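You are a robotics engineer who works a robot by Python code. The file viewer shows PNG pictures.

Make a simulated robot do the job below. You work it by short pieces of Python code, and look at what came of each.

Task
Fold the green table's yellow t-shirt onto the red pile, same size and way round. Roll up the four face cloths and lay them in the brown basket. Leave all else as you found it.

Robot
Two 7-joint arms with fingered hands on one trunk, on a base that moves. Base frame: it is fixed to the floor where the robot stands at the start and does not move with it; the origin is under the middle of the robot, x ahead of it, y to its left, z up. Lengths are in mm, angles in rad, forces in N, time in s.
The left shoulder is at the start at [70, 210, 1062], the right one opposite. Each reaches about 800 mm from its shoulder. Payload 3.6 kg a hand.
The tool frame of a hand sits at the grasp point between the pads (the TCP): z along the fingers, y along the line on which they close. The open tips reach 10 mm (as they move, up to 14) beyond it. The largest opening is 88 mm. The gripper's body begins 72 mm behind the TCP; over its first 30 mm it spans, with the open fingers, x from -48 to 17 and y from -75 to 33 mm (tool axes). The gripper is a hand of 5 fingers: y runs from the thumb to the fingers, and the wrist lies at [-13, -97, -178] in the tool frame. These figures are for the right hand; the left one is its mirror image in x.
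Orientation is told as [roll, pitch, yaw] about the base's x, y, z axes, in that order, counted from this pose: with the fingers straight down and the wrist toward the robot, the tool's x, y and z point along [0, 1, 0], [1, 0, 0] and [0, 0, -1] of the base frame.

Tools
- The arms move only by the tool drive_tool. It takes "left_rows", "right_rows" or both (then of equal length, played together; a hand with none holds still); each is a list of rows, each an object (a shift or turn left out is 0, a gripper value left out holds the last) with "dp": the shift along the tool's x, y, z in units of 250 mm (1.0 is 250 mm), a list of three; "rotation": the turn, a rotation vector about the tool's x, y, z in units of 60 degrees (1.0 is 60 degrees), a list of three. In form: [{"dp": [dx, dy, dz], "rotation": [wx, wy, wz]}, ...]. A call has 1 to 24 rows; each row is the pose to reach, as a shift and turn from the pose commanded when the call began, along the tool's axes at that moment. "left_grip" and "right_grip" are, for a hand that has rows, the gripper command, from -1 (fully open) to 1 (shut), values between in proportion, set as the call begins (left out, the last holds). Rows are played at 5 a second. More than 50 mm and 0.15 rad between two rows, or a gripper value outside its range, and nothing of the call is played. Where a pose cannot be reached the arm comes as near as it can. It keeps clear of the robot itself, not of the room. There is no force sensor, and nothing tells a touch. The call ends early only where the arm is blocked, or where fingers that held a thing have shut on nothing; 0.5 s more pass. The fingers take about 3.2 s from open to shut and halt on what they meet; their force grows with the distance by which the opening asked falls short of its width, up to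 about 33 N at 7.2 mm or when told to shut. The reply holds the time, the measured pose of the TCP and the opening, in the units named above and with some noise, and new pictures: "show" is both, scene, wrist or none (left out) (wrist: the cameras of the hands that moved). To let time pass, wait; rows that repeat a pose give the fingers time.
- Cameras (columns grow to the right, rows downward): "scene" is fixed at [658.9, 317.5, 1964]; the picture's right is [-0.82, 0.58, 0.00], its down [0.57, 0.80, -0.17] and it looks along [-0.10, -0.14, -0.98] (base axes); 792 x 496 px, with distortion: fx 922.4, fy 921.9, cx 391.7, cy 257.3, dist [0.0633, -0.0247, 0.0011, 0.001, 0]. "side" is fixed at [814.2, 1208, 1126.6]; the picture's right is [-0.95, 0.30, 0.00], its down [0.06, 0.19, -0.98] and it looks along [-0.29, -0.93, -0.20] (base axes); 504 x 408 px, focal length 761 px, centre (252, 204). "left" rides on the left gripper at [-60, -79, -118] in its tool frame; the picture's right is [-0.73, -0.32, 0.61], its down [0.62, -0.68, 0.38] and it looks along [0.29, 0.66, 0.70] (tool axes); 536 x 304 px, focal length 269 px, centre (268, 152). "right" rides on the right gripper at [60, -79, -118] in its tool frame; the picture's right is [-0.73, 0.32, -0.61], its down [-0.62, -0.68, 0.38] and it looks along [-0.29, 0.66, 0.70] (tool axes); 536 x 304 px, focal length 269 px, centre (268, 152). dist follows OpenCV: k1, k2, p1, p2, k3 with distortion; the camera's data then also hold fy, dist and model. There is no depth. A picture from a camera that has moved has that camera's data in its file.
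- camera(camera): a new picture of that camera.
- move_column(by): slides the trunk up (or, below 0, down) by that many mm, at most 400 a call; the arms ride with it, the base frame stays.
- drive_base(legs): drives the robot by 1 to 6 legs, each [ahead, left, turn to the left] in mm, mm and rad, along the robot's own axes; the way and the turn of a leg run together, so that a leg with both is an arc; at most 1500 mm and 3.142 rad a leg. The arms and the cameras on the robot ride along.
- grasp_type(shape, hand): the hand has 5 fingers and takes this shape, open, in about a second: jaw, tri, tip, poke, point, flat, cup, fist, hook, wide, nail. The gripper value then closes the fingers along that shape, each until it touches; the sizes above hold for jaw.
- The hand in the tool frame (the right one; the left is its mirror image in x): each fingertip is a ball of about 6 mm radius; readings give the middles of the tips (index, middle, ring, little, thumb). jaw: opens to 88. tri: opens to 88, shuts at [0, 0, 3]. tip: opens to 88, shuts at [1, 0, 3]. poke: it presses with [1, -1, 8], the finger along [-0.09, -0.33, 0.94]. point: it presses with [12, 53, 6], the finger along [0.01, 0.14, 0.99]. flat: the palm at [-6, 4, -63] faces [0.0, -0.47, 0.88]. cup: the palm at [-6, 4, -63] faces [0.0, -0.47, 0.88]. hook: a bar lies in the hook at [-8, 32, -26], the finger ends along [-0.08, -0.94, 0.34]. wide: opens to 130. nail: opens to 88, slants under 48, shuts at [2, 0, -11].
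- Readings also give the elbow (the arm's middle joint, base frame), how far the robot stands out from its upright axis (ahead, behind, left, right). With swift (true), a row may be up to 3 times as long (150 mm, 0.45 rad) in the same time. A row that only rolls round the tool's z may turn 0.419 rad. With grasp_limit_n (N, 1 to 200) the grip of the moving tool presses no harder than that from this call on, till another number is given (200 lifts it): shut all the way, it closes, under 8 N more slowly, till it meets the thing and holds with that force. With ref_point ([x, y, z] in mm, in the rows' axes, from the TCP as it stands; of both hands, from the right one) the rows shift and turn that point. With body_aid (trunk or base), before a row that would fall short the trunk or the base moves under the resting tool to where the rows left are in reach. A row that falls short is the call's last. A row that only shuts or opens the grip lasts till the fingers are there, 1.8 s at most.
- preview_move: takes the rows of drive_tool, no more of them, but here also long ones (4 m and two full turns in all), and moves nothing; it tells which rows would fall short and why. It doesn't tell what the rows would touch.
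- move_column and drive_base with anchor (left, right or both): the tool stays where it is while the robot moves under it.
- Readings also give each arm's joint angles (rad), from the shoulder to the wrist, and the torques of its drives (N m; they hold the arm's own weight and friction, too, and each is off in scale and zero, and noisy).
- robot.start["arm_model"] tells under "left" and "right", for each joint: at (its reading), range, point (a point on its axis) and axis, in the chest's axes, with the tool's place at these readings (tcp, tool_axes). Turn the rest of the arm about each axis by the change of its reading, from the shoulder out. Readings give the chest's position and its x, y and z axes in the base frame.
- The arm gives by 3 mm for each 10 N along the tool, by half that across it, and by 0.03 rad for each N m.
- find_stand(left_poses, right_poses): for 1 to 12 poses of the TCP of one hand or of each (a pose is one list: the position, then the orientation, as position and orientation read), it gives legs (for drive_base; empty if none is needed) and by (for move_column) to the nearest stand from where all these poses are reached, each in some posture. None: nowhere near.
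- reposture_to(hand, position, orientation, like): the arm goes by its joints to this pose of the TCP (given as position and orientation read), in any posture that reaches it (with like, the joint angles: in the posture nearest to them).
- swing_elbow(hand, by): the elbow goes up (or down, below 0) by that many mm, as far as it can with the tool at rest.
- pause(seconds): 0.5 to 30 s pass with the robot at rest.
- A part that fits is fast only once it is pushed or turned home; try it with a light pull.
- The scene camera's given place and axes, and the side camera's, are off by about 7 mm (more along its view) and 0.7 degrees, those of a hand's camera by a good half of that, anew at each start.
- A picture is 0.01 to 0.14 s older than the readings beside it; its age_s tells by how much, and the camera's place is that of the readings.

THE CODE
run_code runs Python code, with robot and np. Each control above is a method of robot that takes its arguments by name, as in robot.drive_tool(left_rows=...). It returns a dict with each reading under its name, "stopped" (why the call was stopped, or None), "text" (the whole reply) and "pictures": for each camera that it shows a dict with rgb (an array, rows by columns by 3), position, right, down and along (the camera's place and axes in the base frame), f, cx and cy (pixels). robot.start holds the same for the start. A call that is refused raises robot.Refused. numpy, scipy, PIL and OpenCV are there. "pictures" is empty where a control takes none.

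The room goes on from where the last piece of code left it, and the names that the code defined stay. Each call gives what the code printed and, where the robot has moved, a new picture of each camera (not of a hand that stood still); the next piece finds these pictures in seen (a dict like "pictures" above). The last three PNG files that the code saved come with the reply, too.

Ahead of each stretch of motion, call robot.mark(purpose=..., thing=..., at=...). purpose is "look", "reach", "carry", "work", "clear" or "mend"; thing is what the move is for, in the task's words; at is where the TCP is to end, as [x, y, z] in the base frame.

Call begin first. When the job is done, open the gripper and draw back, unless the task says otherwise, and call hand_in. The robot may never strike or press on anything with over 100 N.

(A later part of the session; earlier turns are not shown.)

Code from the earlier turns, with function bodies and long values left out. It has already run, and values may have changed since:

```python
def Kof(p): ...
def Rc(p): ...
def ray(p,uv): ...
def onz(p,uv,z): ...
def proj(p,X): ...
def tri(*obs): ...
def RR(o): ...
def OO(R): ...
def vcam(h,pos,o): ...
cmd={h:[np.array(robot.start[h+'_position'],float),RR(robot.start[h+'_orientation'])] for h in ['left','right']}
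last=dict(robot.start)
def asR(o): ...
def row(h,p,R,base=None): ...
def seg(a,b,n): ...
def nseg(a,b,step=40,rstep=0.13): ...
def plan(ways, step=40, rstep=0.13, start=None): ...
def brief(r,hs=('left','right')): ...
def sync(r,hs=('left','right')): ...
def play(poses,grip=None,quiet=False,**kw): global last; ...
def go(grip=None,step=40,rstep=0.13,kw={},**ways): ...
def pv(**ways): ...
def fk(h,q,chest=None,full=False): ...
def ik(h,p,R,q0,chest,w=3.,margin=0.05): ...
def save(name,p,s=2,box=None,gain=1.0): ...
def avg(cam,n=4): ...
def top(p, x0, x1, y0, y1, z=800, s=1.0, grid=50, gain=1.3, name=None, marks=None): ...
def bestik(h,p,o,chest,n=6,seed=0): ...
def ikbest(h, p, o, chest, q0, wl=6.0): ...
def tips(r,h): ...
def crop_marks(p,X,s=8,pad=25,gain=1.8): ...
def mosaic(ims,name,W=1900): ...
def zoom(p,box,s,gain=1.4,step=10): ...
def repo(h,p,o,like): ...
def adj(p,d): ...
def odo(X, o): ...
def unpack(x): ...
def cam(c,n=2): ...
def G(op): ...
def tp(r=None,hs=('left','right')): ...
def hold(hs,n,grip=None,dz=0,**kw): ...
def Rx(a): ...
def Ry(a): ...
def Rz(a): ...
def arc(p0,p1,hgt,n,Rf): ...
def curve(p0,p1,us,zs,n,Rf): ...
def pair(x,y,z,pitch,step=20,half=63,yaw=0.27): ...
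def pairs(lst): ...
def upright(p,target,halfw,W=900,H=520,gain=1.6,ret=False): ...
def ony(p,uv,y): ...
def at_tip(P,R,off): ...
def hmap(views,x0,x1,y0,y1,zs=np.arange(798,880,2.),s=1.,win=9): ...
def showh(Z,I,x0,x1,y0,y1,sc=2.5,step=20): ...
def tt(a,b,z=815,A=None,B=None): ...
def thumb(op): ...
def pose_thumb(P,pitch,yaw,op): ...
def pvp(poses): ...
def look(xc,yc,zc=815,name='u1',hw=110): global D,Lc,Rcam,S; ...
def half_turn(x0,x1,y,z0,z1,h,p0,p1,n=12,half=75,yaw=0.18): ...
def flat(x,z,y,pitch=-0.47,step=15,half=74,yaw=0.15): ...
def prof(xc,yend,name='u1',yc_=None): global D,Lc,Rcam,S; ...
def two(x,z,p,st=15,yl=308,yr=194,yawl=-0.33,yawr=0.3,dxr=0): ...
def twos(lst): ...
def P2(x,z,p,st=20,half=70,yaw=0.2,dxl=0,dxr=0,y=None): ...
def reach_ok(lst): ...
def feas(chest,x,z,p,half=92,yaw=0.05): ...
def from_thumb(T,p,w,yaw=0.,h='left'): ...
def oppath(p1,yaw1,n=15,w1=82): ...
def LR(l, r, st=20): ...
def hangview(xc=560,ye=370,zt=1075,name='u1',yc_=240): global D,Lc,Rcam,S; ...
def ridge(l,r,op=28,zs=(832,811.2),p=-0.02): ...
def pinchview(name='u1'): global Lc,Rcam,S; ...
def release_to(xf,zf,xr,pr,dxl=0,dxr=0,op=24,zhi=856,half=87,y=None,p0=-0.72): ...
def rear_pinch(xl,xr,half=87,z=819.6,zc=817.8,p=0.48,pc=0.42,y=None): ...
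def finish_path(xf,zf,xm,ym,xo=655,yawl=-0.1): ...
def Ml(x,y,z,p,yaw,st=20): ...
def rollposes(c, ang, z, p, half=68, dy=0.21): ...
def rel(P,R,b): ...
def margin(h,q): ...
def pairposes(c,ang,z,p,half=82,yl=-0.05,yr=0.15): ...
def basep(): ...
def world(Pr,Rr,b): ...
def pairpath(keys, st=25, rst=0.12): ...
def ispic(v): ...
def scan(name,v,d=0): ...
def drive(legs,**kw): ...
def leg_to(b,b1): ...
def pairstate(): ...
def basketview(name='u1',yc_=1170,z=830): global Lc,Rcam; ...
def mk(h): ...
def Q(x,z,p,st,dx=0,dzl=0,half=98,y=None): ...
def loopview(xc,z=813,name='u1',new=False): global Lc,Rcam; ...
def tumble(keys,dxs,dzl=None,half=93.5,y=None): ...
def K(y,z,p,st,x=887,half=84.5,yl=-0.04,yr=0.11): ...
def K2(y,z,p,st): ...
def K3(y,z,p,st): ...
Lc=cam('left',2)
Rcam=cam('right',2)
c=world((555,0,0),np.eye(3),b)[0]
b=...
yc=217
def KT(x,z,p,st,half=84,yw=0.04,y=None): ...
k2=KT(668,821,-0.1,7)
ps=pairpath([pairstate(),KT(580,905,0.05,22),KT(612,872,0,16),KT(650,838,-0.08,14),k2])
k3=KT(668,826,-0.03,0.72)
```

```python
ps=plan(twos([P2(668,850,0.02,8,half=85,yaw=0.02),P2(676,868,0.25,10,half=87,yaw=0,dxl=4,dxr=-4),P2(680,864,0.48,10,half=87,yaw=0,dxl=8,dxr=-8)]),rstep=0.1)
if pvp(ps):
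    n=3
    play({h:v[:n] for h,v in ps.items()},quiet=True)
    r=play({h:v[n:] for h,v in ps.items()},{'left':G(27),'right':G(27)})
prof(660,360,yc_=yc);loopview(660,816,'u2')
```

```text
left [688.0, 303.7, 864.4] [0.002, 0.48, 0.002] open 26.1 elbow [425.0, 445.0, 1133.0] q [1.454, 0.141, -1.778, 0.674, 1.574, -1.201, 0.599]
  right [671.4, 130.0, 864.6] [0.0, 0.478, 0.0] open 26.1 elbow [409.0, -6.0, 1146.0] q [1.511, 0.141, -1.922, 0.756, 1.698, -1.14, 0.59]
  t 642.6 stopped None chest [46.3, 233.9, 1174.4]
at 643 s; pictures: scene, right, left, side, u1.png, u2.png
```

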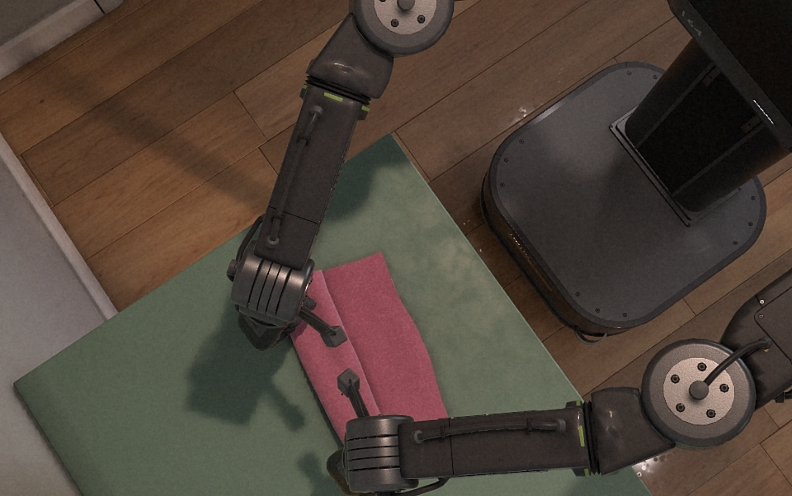

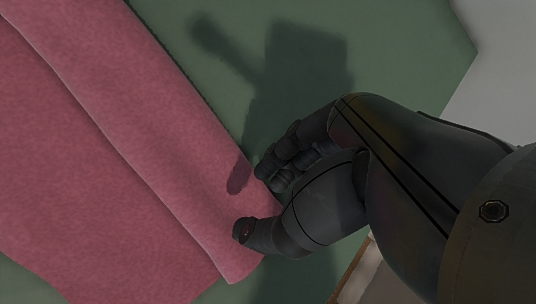

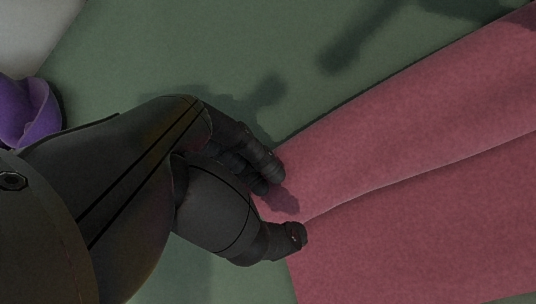

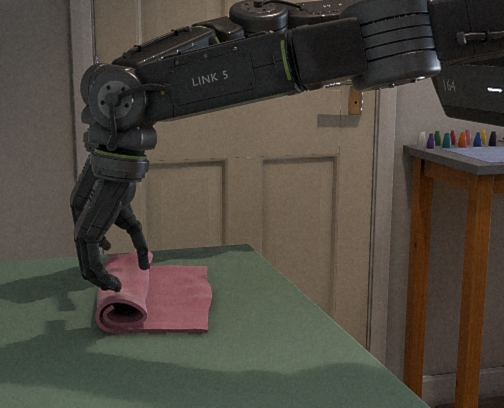

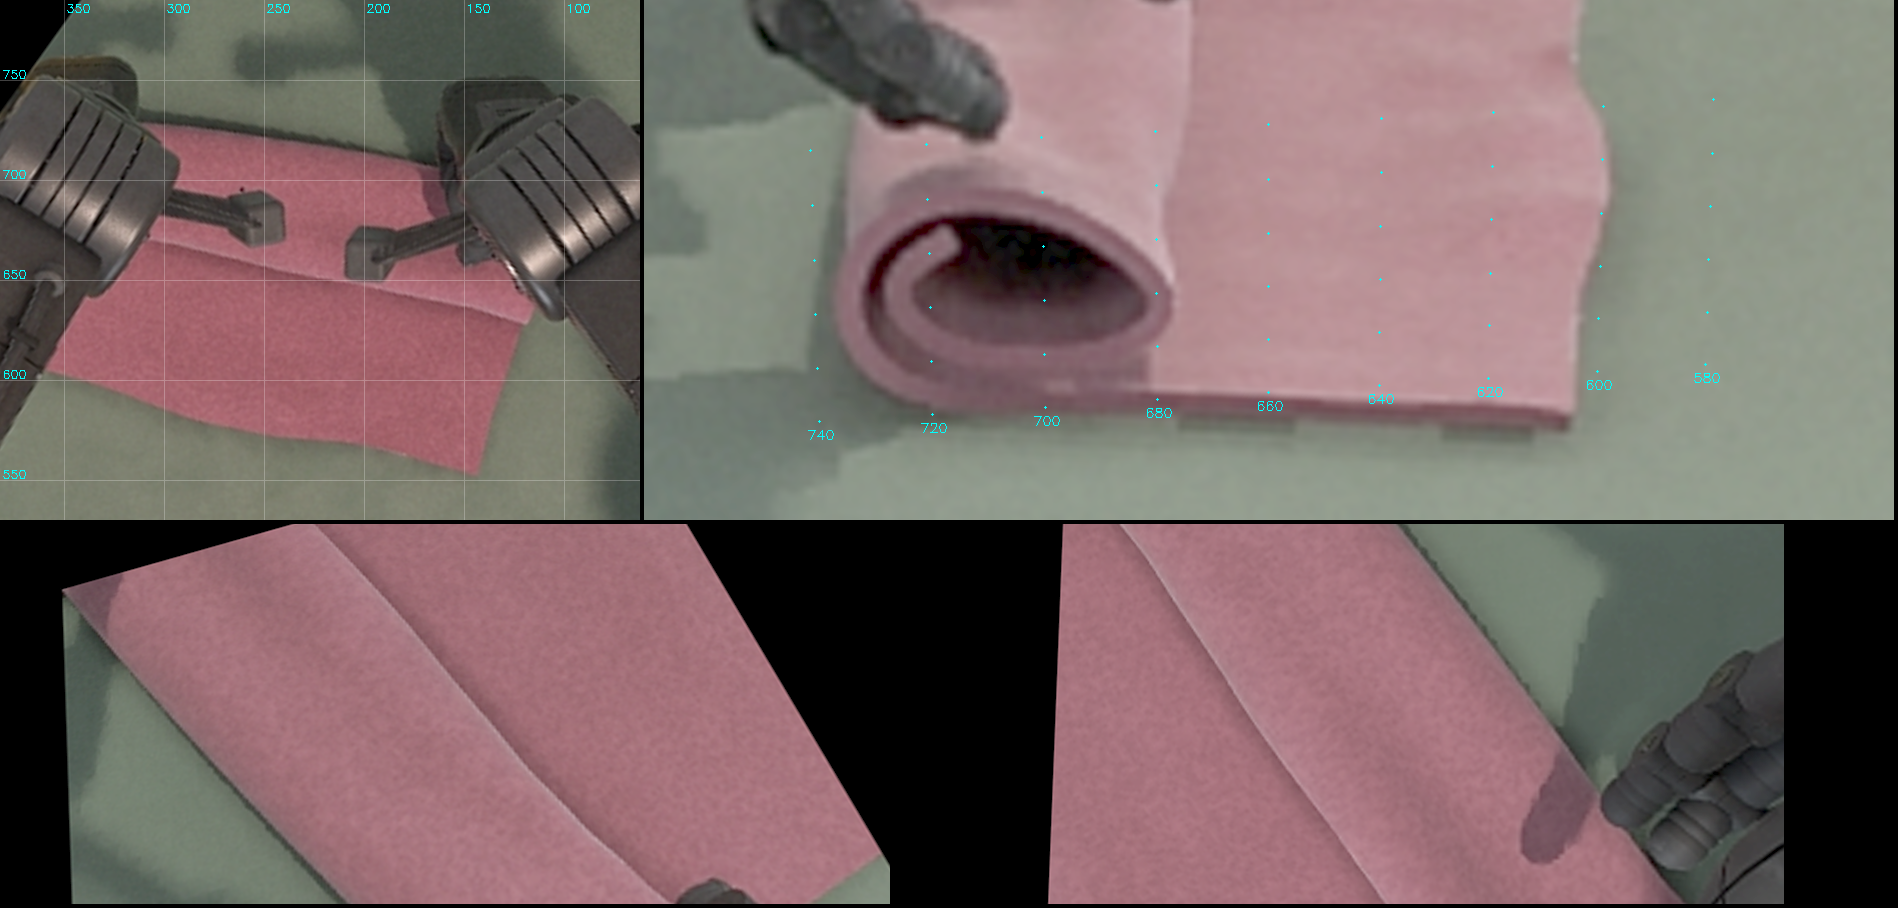

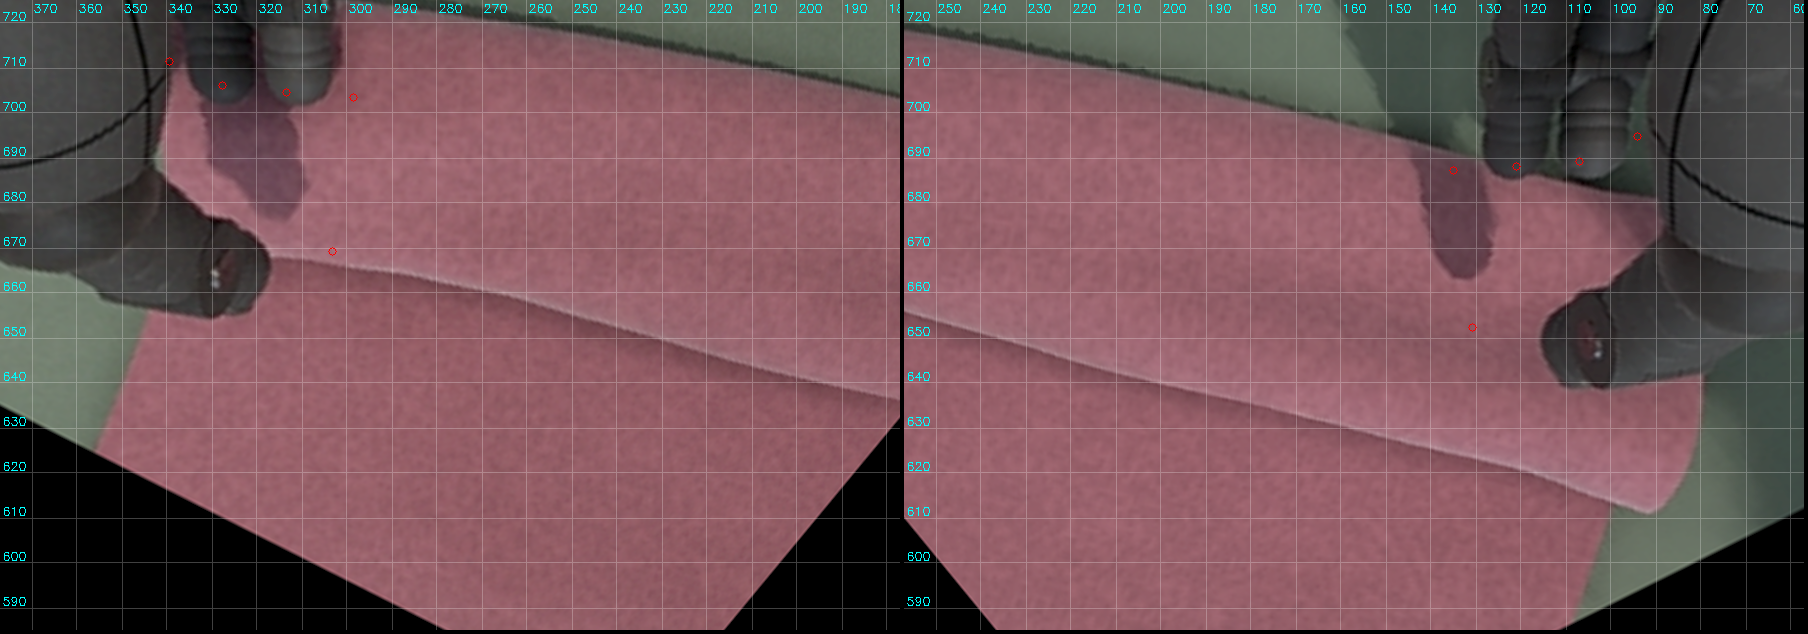

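```python
def PF(c,ang,du,z,p,st,half=87,yw=0.,dv=0):
    q=np.array(c,float)+Rz(ang)[:2,:2]@[du,dv];return (q[0],q[1],ang,z,p,half,-yw,yw,st)
def pinch_at(c,ang,half=87,z=820.3,zc=819):
    ps=pairpath([pairstate(),PF(c,ang,2,z+26,.48,16,half),PF(c,ang,1,z+14,.48,11,half),PF(c,ang,0,z,.48,7,half)])
    if not pvp(ps): return False
    play(ps,quiet=True)
    play(pairpath([PF(c,ang,0,z,.48,7,half),PF(c,ang,0,zc,.42,(z-zc)/4.5,half)]),{'left':1,'right':1},quiet=True);tp()
    th=[last[h+'_fingertips'][4] for h in ('left','right')]
    return all(t[1]<-2.5 and t[2]>1 for t in th)
def tumble_at(c,ang,keys,half=88.5,dang=0):
    n=len(keys)
    ps=pairpath([pairstate()]+[PF(c,ang,*k,half)[:2]+(ang+dang*(i+1)/n,)+PF(c,ang,*k,half)[3:] for i,k in enumerate(keys)],rst=0.14)
    if pvp(ps): play(ps);tp();return True
cP,aP=(697,211),-0.22
if pinch_at(cP,aP):
    tumble_at(cP,aP,[(0,828,.15,12),(-7,846,-.27,12),(-26,858,-.7,12),(-50,859,-.83,12),(-68,848,-.85,11),(-82,836,-.85,9),(-92,827,-.82,7)],dang=0.05)
prof(640,360,yc_=yc)
```

```text
['left hand would fall short: row 2, 3, 4, 5, 6, 7, 8 (row 2: the arm is stretched; short by 10.0 mm and 0.052 rad; no clear posture reaches the last pose from here; it does with the base 100.0 mm ahead and 0.0 to the left; it does with the tool turned by [-0.122, -0.506, 0.0] rad about the base axes; with body_aid the robot looks for a place from which the rows are in reach)']
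at 643 s; pictures: scene, side, u1.png
```

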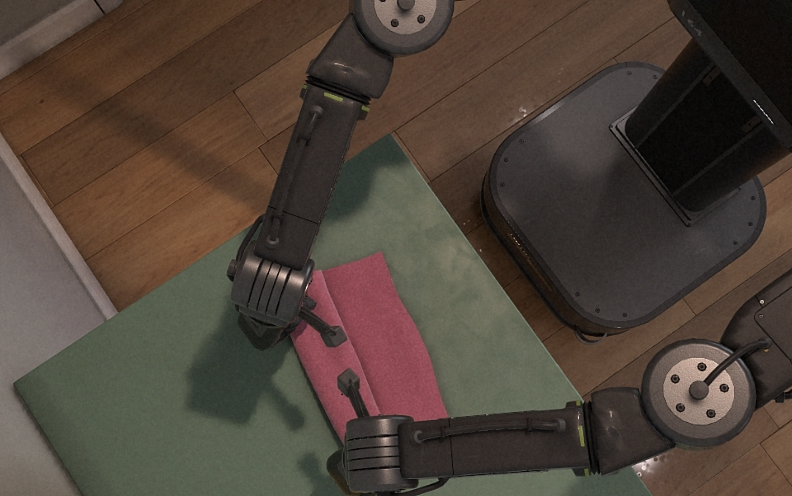

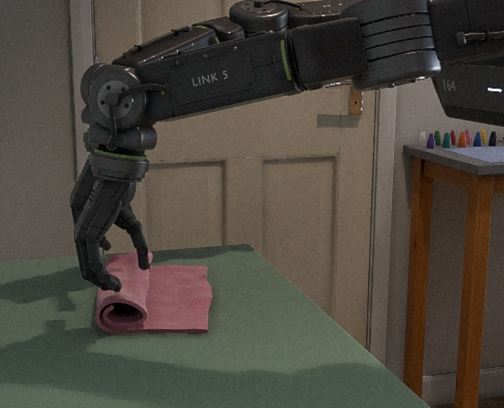

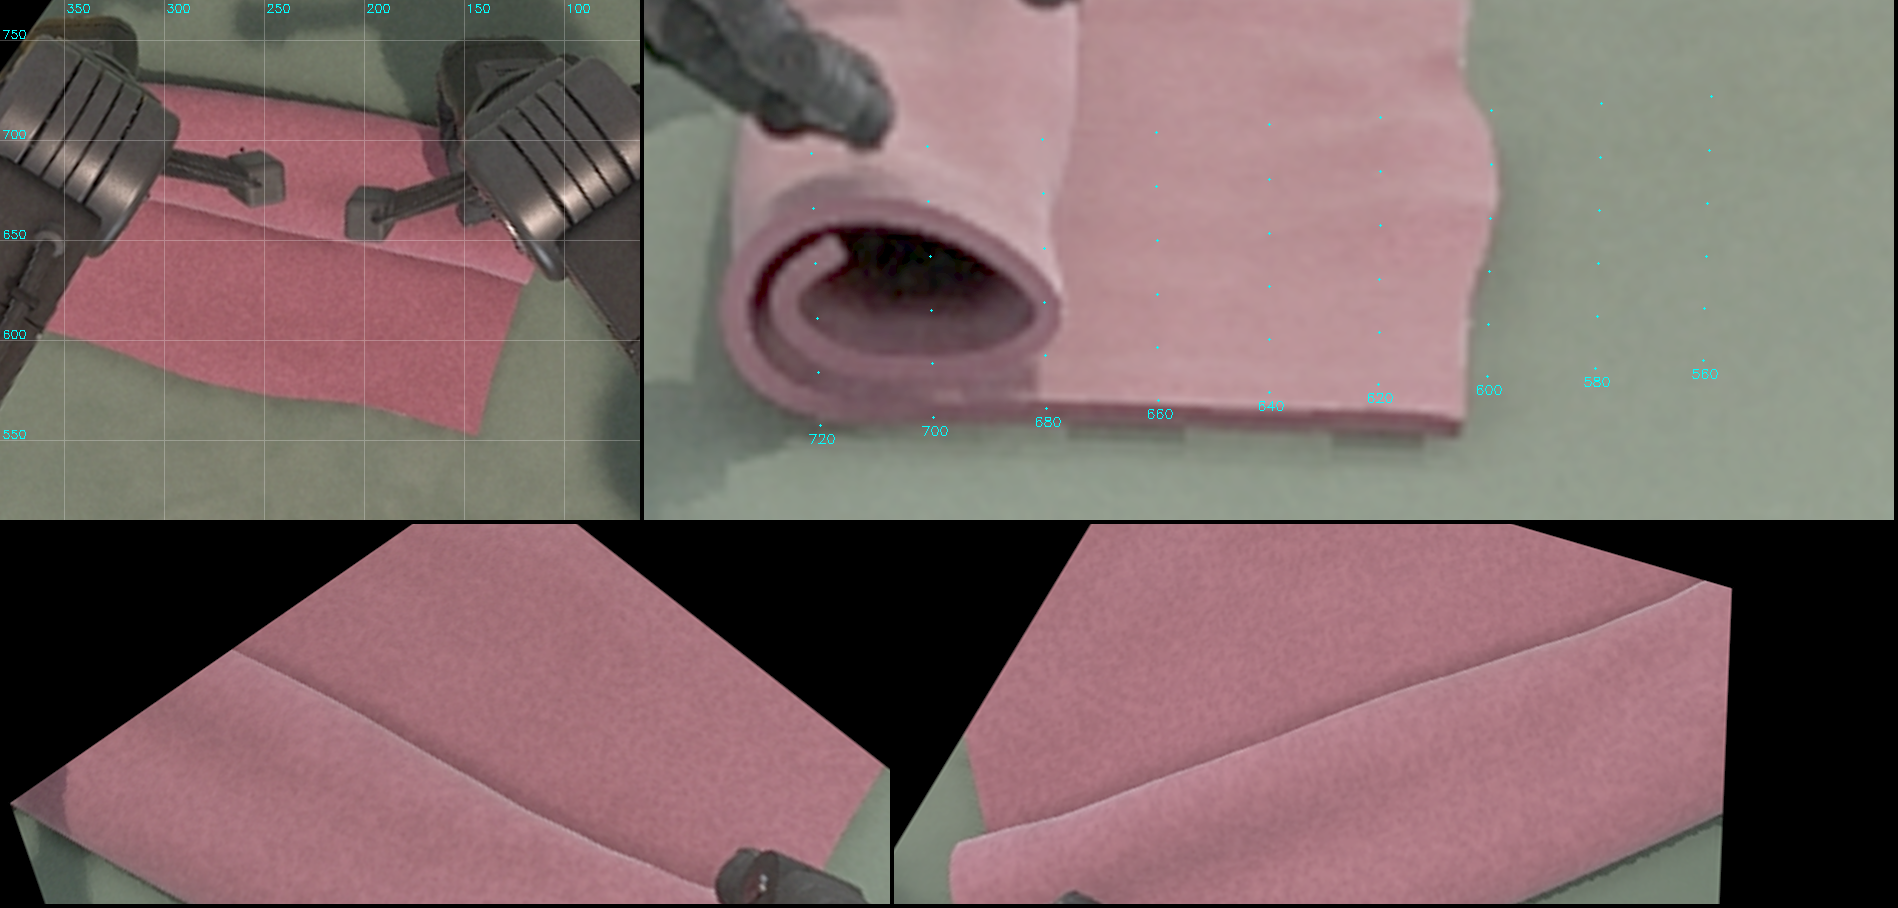

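```python
r=drive([[45,15,0]])
if pinch_at(cP,aP):
    tumble_at(cP,aP,[(0,828,.15,12),(-7,846,-.27,12),(-26,858,-.7,12),(-50,859,-.83,12),(-68,848,-.85,11),(-82,836,-.85,9),(-92,827,-.82,7)],dang=0.05)
prof(640,360,yc_=yc)
```

```text
base [91.1, 249.4, -0.042] stopped None t 644.3
   left tool tips [[-6.1, 2.9, 3.8], [9.0, 4.0, 4.2], [22.7, -0.7, -0.2], [35.8, -0.2, -9.8], [1.1, -13.6, 3.4]] 
      z bottoms [808.  807.1 813.  821.6 815.1] tq [16.53, 0.69, 3.11, -0.62, -0.19, 0.19, -0.02]
   right tool tips [[4.6, 2.7, 4.1], [-8.4, 0.5, 4.6], [-24.6, 1.4, 0.5], [-35.8, -0.3, -9.8], [-0.2, -4.2, 3.6]] 
      z bottoms [807.7 808.2 811.6 821.7 811. ] tq [14.94, -0.26, 4.3, -0.85, -0.08, 0.04, -0.03]
  left [622.9, 318.6, 826.3] [0.005, -0.817, -0.176] open 0.0 elbow [365.0, 619.0, 1007.0] q [0.878, 0.684, -1.749, 1.847, -0.768, -1.215, 1.943]
  right [592.6, 144.2, 826.7] [-0.007, -0.817, -0.166] open 0.0 elbow [263.0, -93.0, 918.1] q [0.4, 0.499, -1.225, 1.85, -0.932, -1.318, 1.59]
  t 654.4 stopped None chest [89.5, 247.4, 1174.0]
   left tool tips [[-6.1, 4.6, 4.2], [10.2, 4.8, 6.4], [23.0, -0.2, 0.6], [35.8, -0.2, -9.8], [0.0, -8.2, 3.2]] 
      z bottoms [820.8 819.5 819.8 827.  812.1] tq [10.46, 1.9, 3.91, 2.03, -0.54, -0.26, -0.03]
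   right tool tips [[5.0, -2.0, 0.7], [-9.3, -5.5, -1.0], [-24.1, -2.4, 1.1], [-35.8, -0.3, -10.5], [-2.7, 16.2, -4.8]] 
      z bottoms [818.7 817.4 818.3 827.8 835.8] tq [7.18, 0.61, 3.37, 4.26, -0.8, -0.04, 0.06]
at 658 s; pictures: scene, right, left, side, u1.png
```

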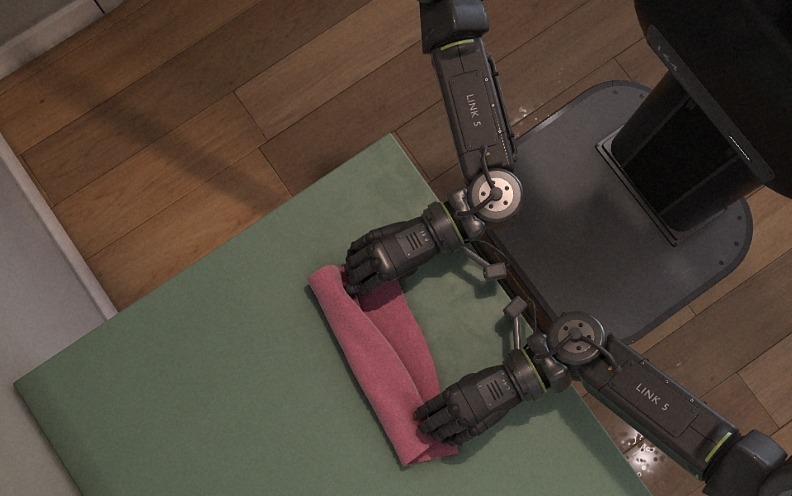

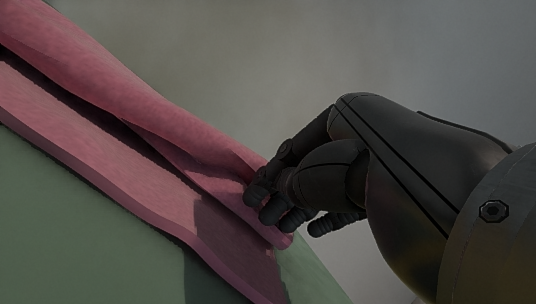

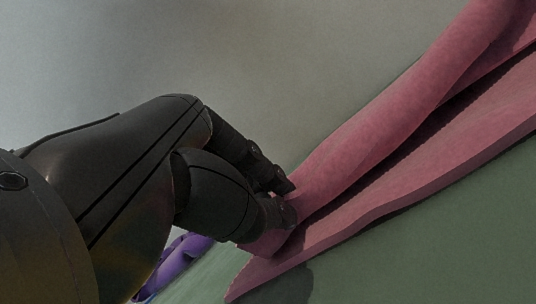

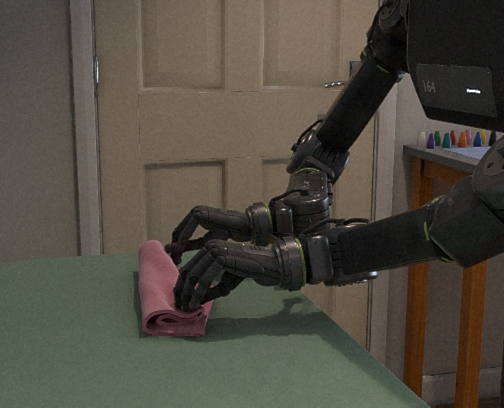

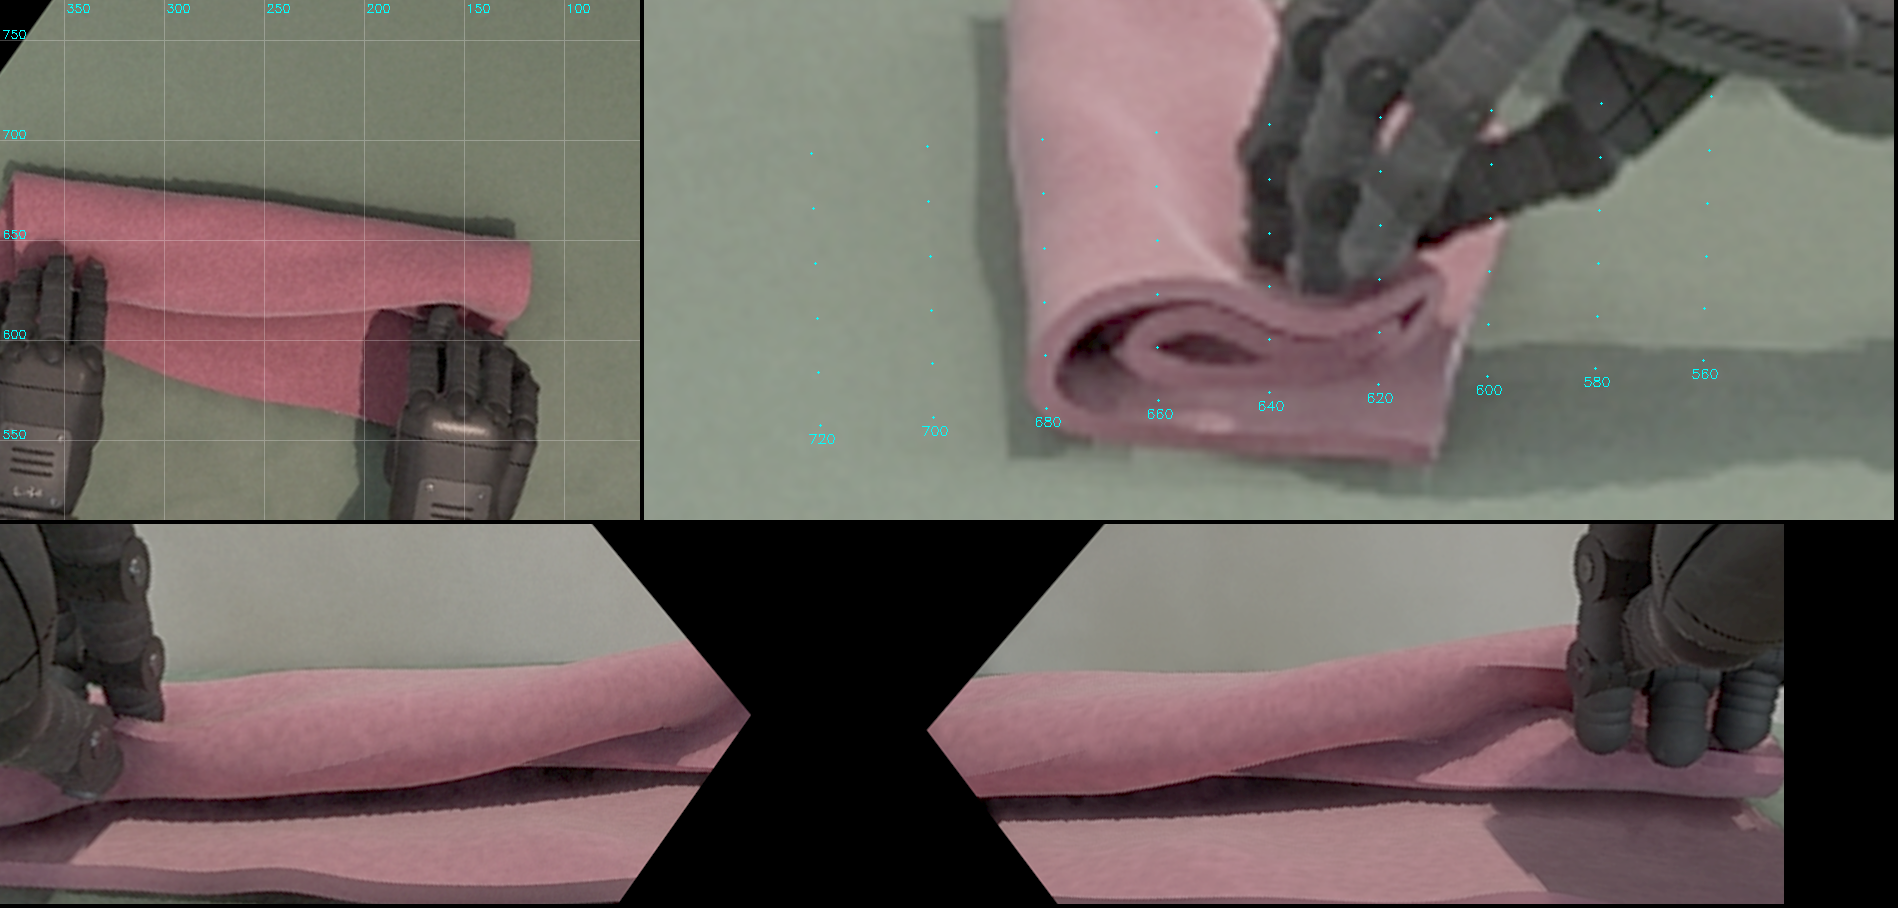

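```python
robot.mark(purpose='mend',thing='pink face cloth (open it up to roll afresh)',at=[700,230,850])
keys=[(-82,838,-.8,10),(-62,850,-.7,14),(-35,856,-.4,15),(-10,848,0,15),(8,832,.2,12)]
ps=pairpath([pairstate()]+[PF(cP,aP+0.04,*k,88.5) for k in keys],rst=0.14)
n=len(ps['right'])
ps['right']=[(p+[0,0,min(1,(i+1)/3)*max(0,872-p[2])],R) for i,(p,R) in enumerate(ps['right'])]
if pvp(ps): r=play(ps,{'left':1,'right':G(28)});tp()
prof(660,360,yc_=235)
```

```text
["right hand would fall short: row 10, 11, 12, 13 (row 10: the arm would meet the robot's body; short by 8.0 mm and 0.122 rad; another posture of the arm reaches the last pose; with body_aid the robot looks for a place from which the rows are in reach)"]
at 661 s; pictures: scene, side, u1.png
```

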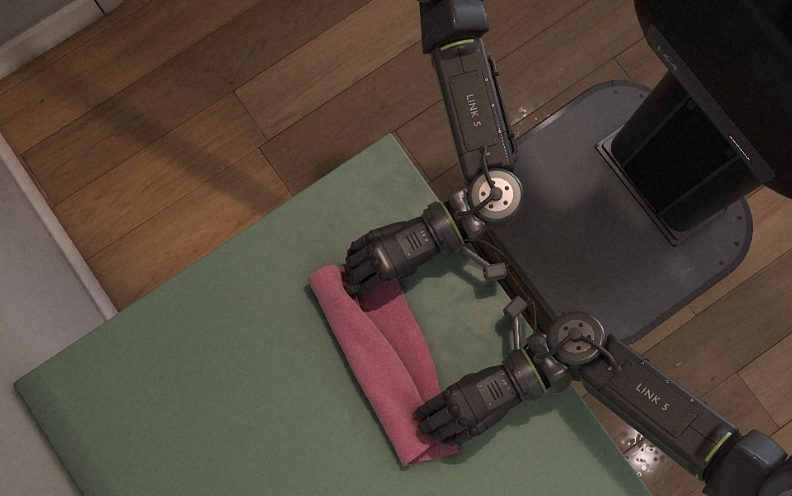

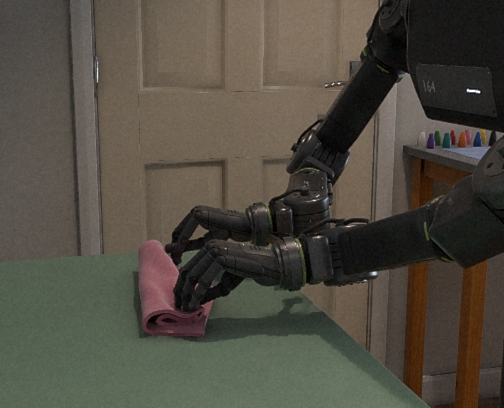

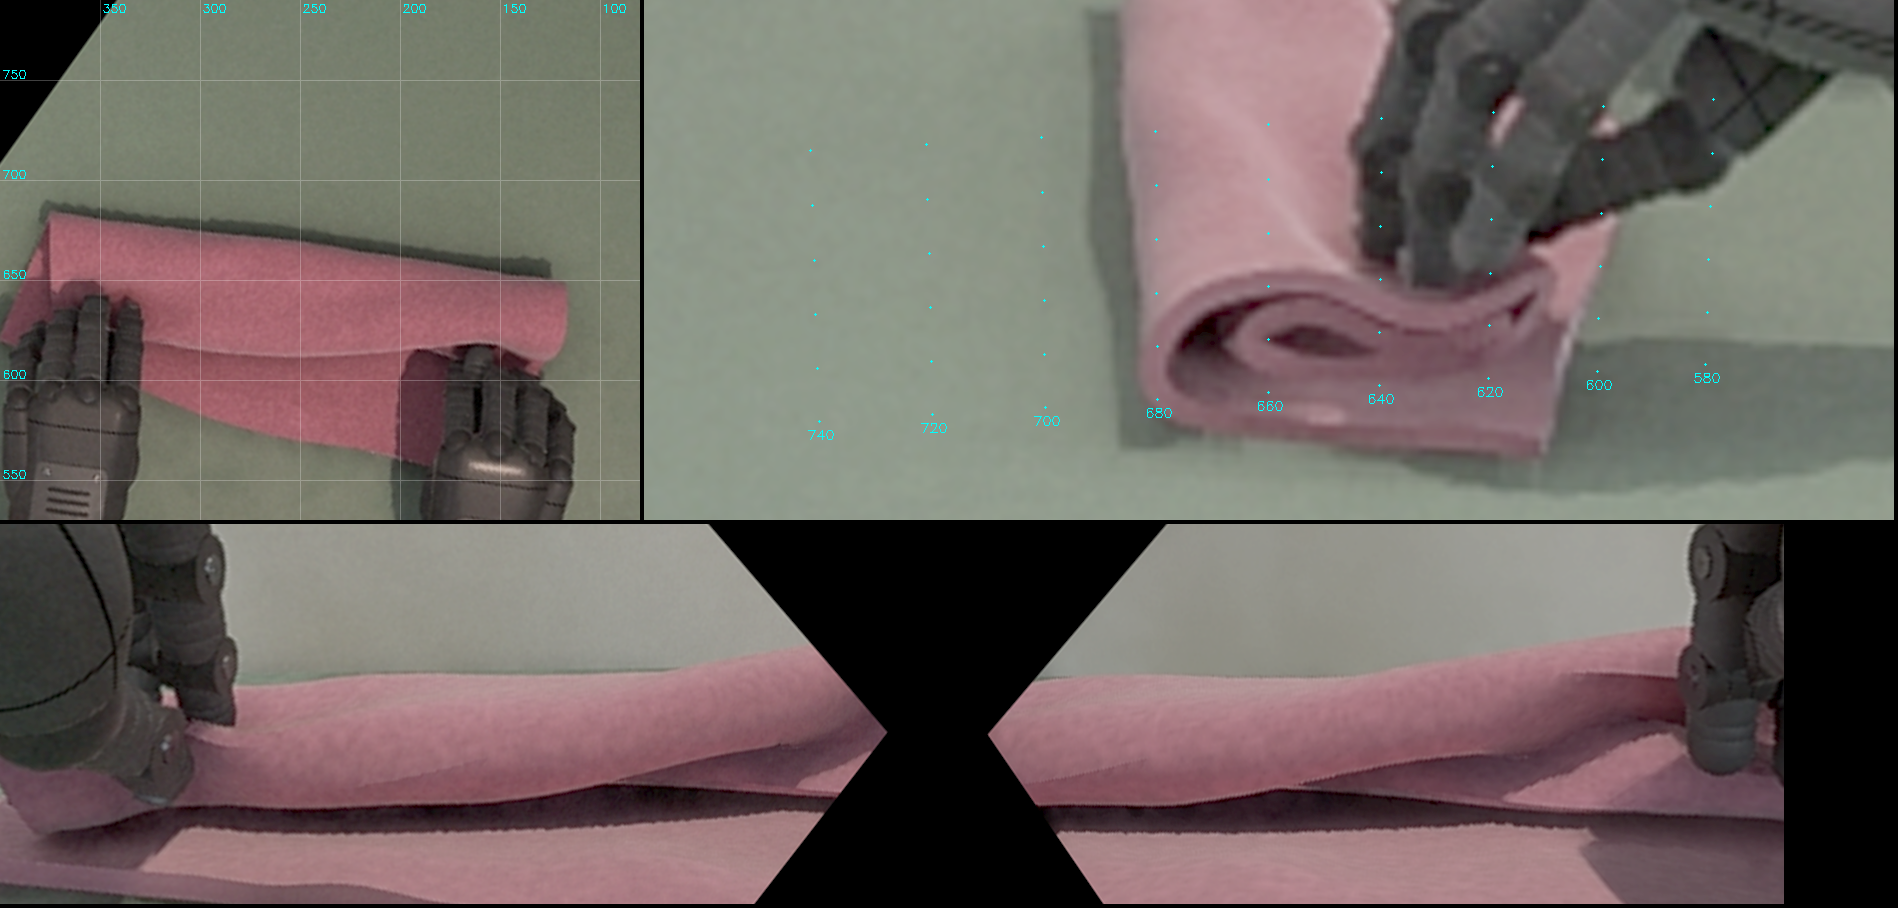

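```python
pr=plan({'right':[Ml(590,142,860,-.75,-.17,12),Ml(600,140,905,-.45,-.17,12)]})['right']
pr=[pr[min(len(pr)-1,i)] for i in range(n)]
ps['right']=pr
if pvp(ps):
    r=play(ps,{'left':1,'right':G(28)});tp()
    r=repo('right',(598,150,905),(0,-0.1,-0.22),(1.7,0.6,-2.05,2.0,0.7,-1.15,1.7))
prof(660,360,yc_=235)
```

```text
left [721.3, 296.4, 831.2] [0.0, 0.201, -0.183] open 0.0 elbow [459.0, 515.0, 1105.0] q [1.347, 0.33, -1.689, 1.133, 1.119, -0.979, 0.827]
  right [600.8, 139.9, 904.1] [-0.005, -0.449, -0.166] open 28.1 elbow [251.0, -31.0, 892.0] q [0.279, 0.262, -0.684, 2.115, -0.426, -1.412, 0.813]
  t 666.7 stopped None chest [90.4, 247.1, 1175.0]
   left tool tips [[-5.6, 4.0, 3.2], [9.7, 5.0, 5.1], [22.5, -0.3, 0.0], [35.8, -0.2, -9.8], [1.2, -6.8, 2.9]] 
      z bottoms [821.3 819.2 825.3 834.8 823.7] tq [16.54, 0.81, 4.46, -0.01, -0.27, 0.33, -0.03]
   right tool tips [[4.6, 20.0, 3.2], [-8.9, 20.4, 3.1], [-22.7, 21.6, 0.9], [-36.7, 22.3, -11.2], [0.0, -20.5, 2.7]] 
      z bottoms [903.9 904.2 906.8 918.  886.8] tq [7.05, -0.2, 2.22, 4.59, -0.55, 0.43, 0.04]
  right [598.4, 150.2, 905.0] [0.002, -0.098, -0.218] open 28.1 elbow [428.0, -89.0, 1215.0] q [1.768, 0.456, -2.129, 2.012, 0.756, -1.288, 2.009]
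  t 669.4 stopped None chest [91.2, 247.1, 1173.4]
at 669 s; pictures: scene, right, left, side, u1.png
```

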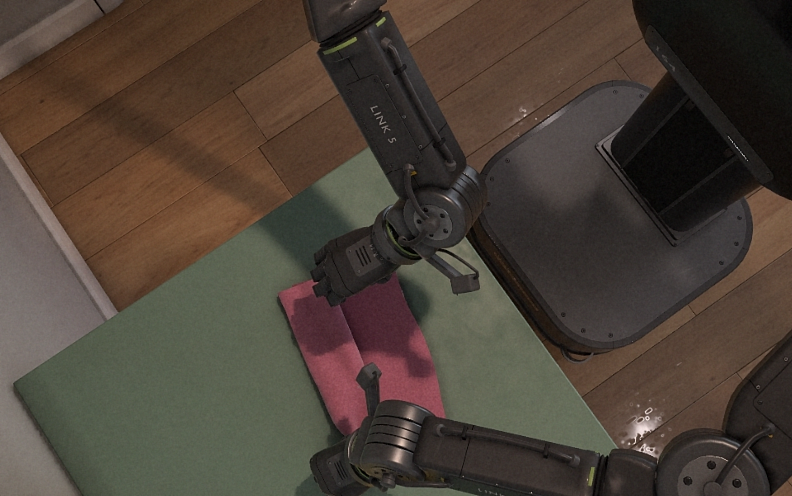

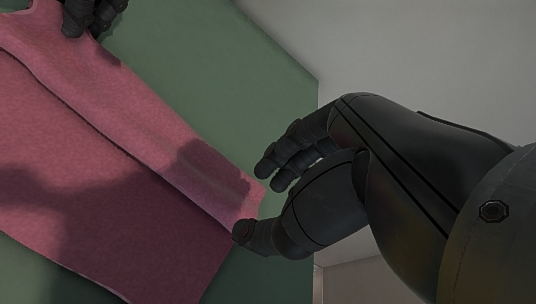

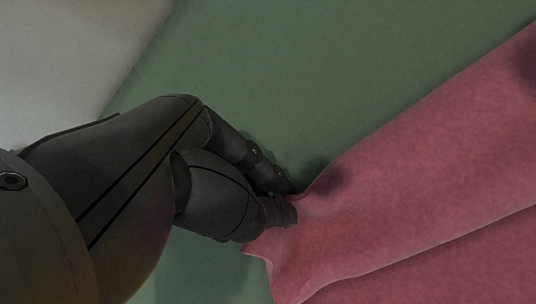

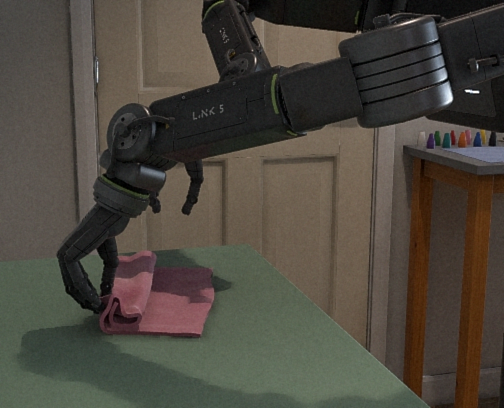

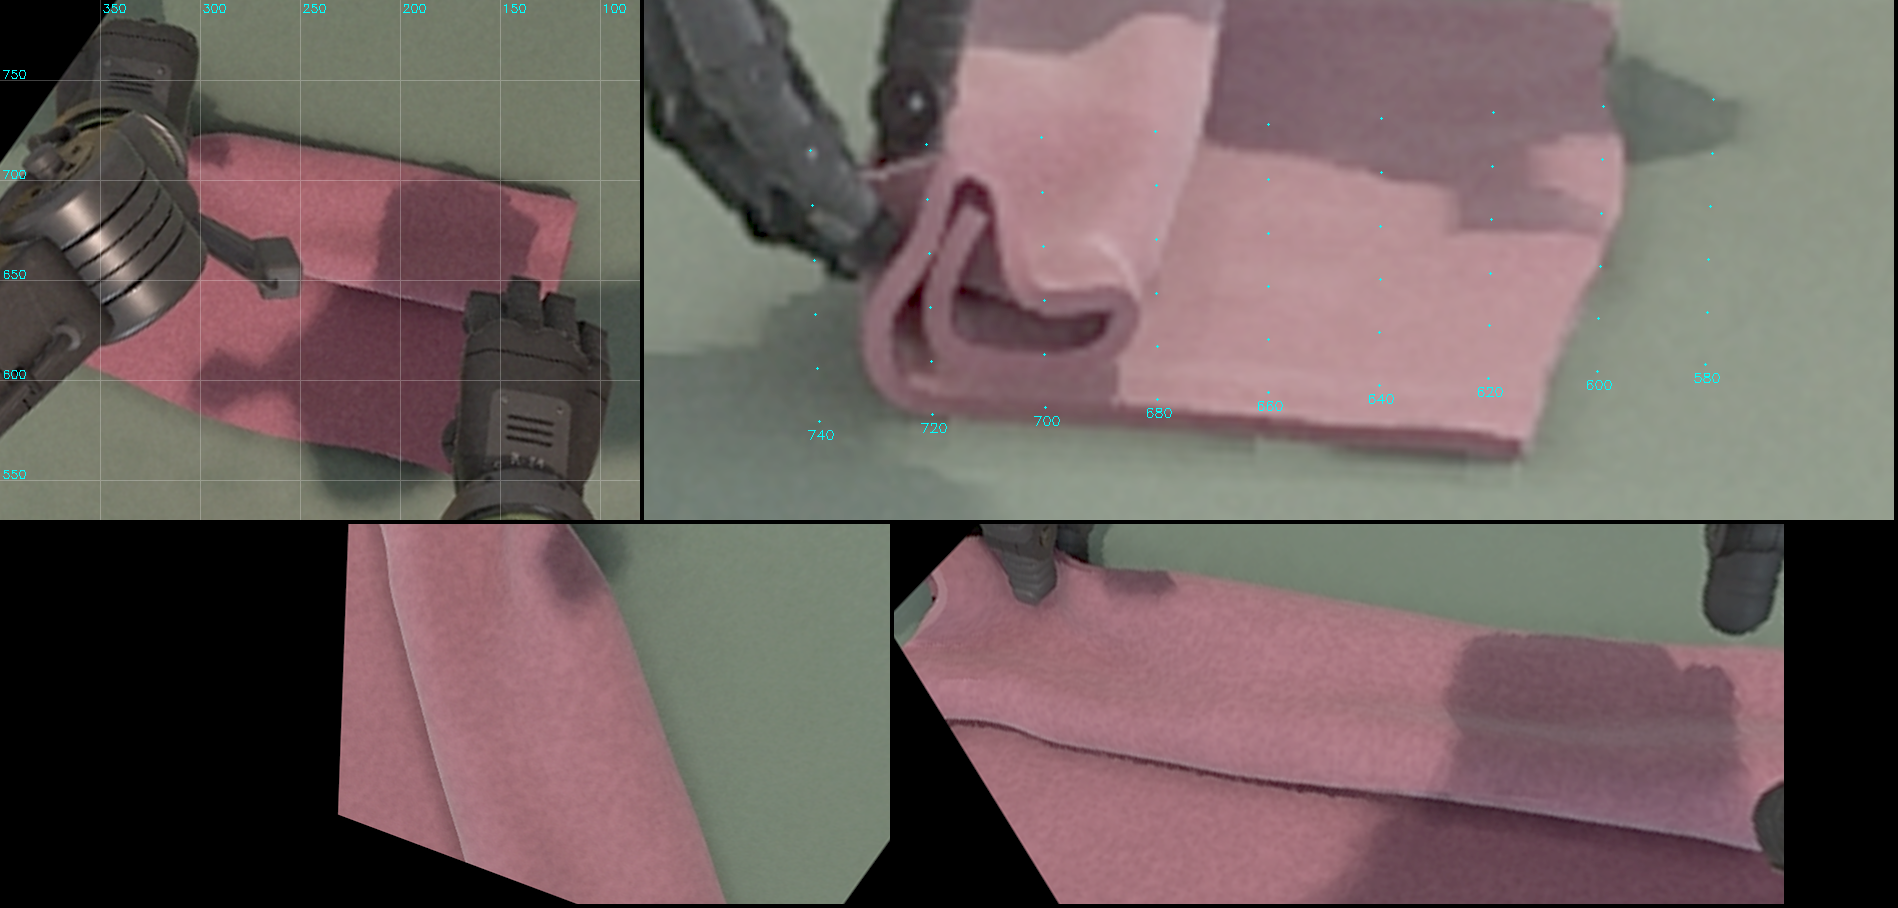

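```python
robot.mark(purpose='mend',thing='pink face cloth, near edge (roll afresh)',at=[610,240,811])
ps=plan({'left':[Ml(721,296,836,.2,-.18,1.3),Ml(716,298,868,.1,-.2,11),Ml(628,322,868,-.06,-.3,24)],'right':[Ml(598,150,905,-.1,-.22,30),Ml(596,152,890,-.08,-.2,30),Ml(592,155,868,-.06,-.15,30)]})
if pvp(ps): r=play(ps,{'left':G(28),'right':G(28)})
Lc=cam('left',2);Rcam=cam('right',2);S=cam('scene')
mosaic([top(Lc,530,720,230,420,806,3.2,grid=20,marks=mk('left')),top(Rcam,510,700,70,260,806,3.2,grid=20,marks=mk('right')),top(S,510,760,80,420,806,2,grid=20)],'u1')
```

```text
left [629.2, 322.4, 867.1] [-0.003, -0.056, -0.298] open 29.2 elbow [414.0, 626.0, 1113.0] q [1.34, 0.721, -1.719, 1.895, 0.628, -1.007, 1.23]
  right [592.4, 154.7, 867.7] [0.002, -0.061, -0.15] open 28.1 elbow [431.0, -88.0, 1191.0] q [1.684, 0.45, -2.155, 1.974, 0.682, -1.215, 1.981]
  t 672.3 stopped None chest [90.9, 247.2, 1174.4]
at 672 s; pictures: scene, right, left, side, u1.png
```

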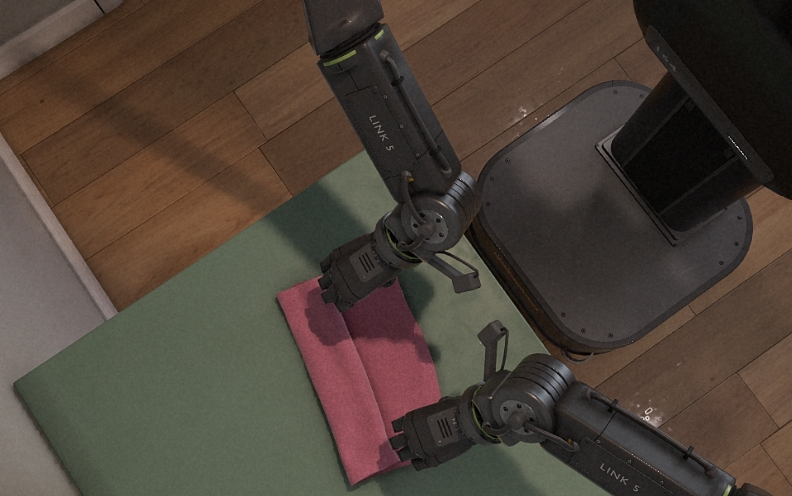

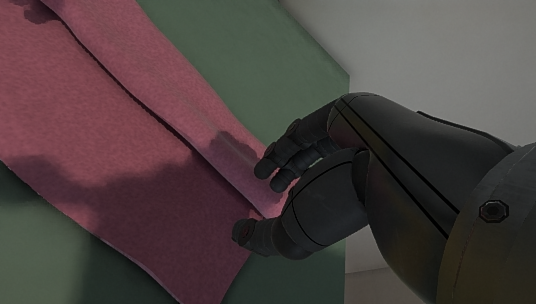

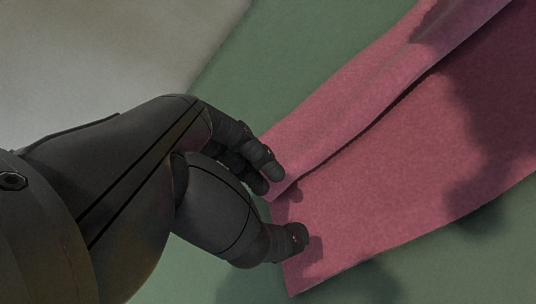

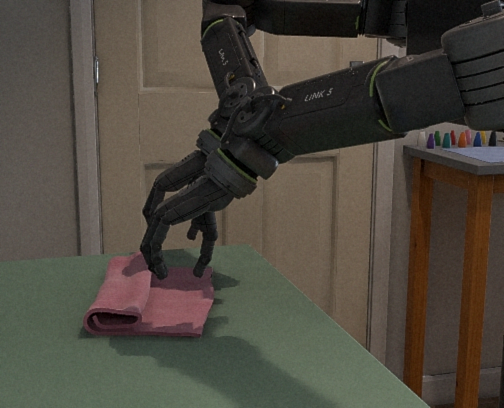

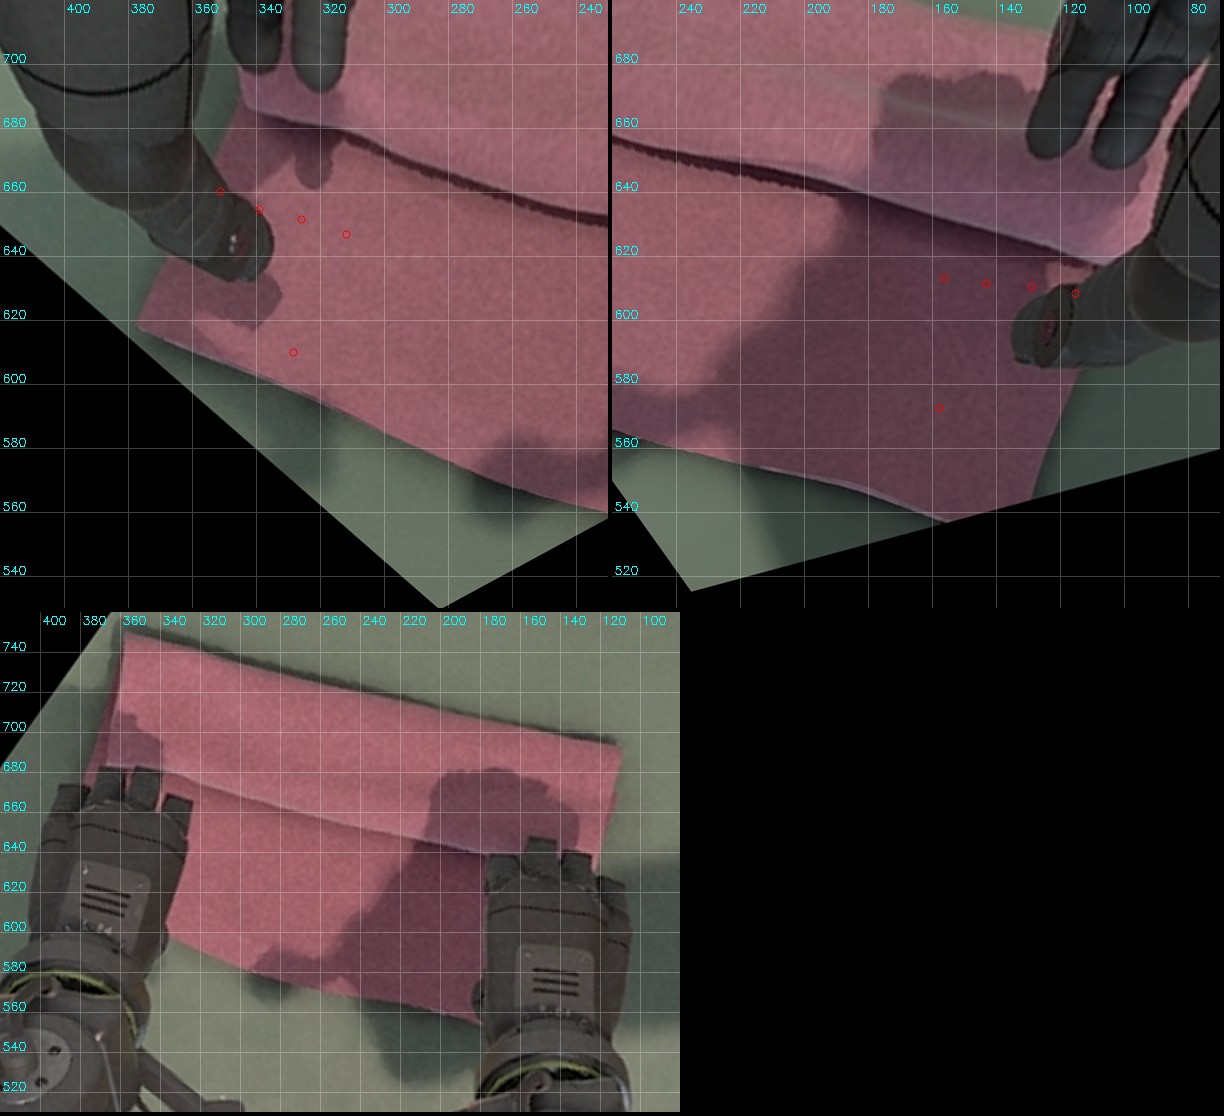

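```python
ps=plan({'left':[Ml(641,321.7,832,-0.06,-0.41,14),Ml(641,321.7,811.3,-0.06,-0.41,7)],'right':[Ml(585,158,832,-0.06,-0.31,14),Ml(585,158,811.3,-0.06,-0.31,7)]})
if pvp(ps):
    play(ps,quiet=True);r=hold(['left','right'],4,{'left':1,'right':1});tp()
pinchview()
```

```text
left [641.4, 320.6, 813.6] [-0.007, -0.065, -0.408] open 0.0 elbow [414.0, 615.0, 1090.0] q [1.258, 0.677, -1.765, 1.728, 0.579, -0.794, 1.134]
  right [584.9, 158.6, 813.7] [0.003, -0.059, -0.307] open 0.0 elbow [441.0, -62.0, 1150.0] q [1.541, 0.358, -2.171, 1.857, 0.637, -1.3, 2.15]
  t 676.5 stopped None chest [88.9, 247.4, 1174.5]
   left tool tips [[-5.3, 1.8, 4.6], [9.6, 2.7, 3.3], [22.5, -2.1, 0.1], [35.7, 0.5, -10.1], [0.3, -9.2, 3.6]] 
      z bottoms [803.2 804.4 807.2 817.5 803.4] tq [10.72, 2.53, 3.37, -0.25, -0.15, -0.28, -0.11]
   right tool tips [[5.5, 3.1, 4.1], [-9.6, 3.2, 4.1], [-22.6, -0.3, 0.4], [-34.8, 0.0, -10.1], [0.6, -5.7, 3.0]] 
      z bottoms [803.8 803.8 807.2 817.7 804.4] tq [10.12, 0.68, 2.91, -0.02, 0.06, -0.1, -0.07]
at 677 s; pictures: scene, right, left, side, u1.png
```

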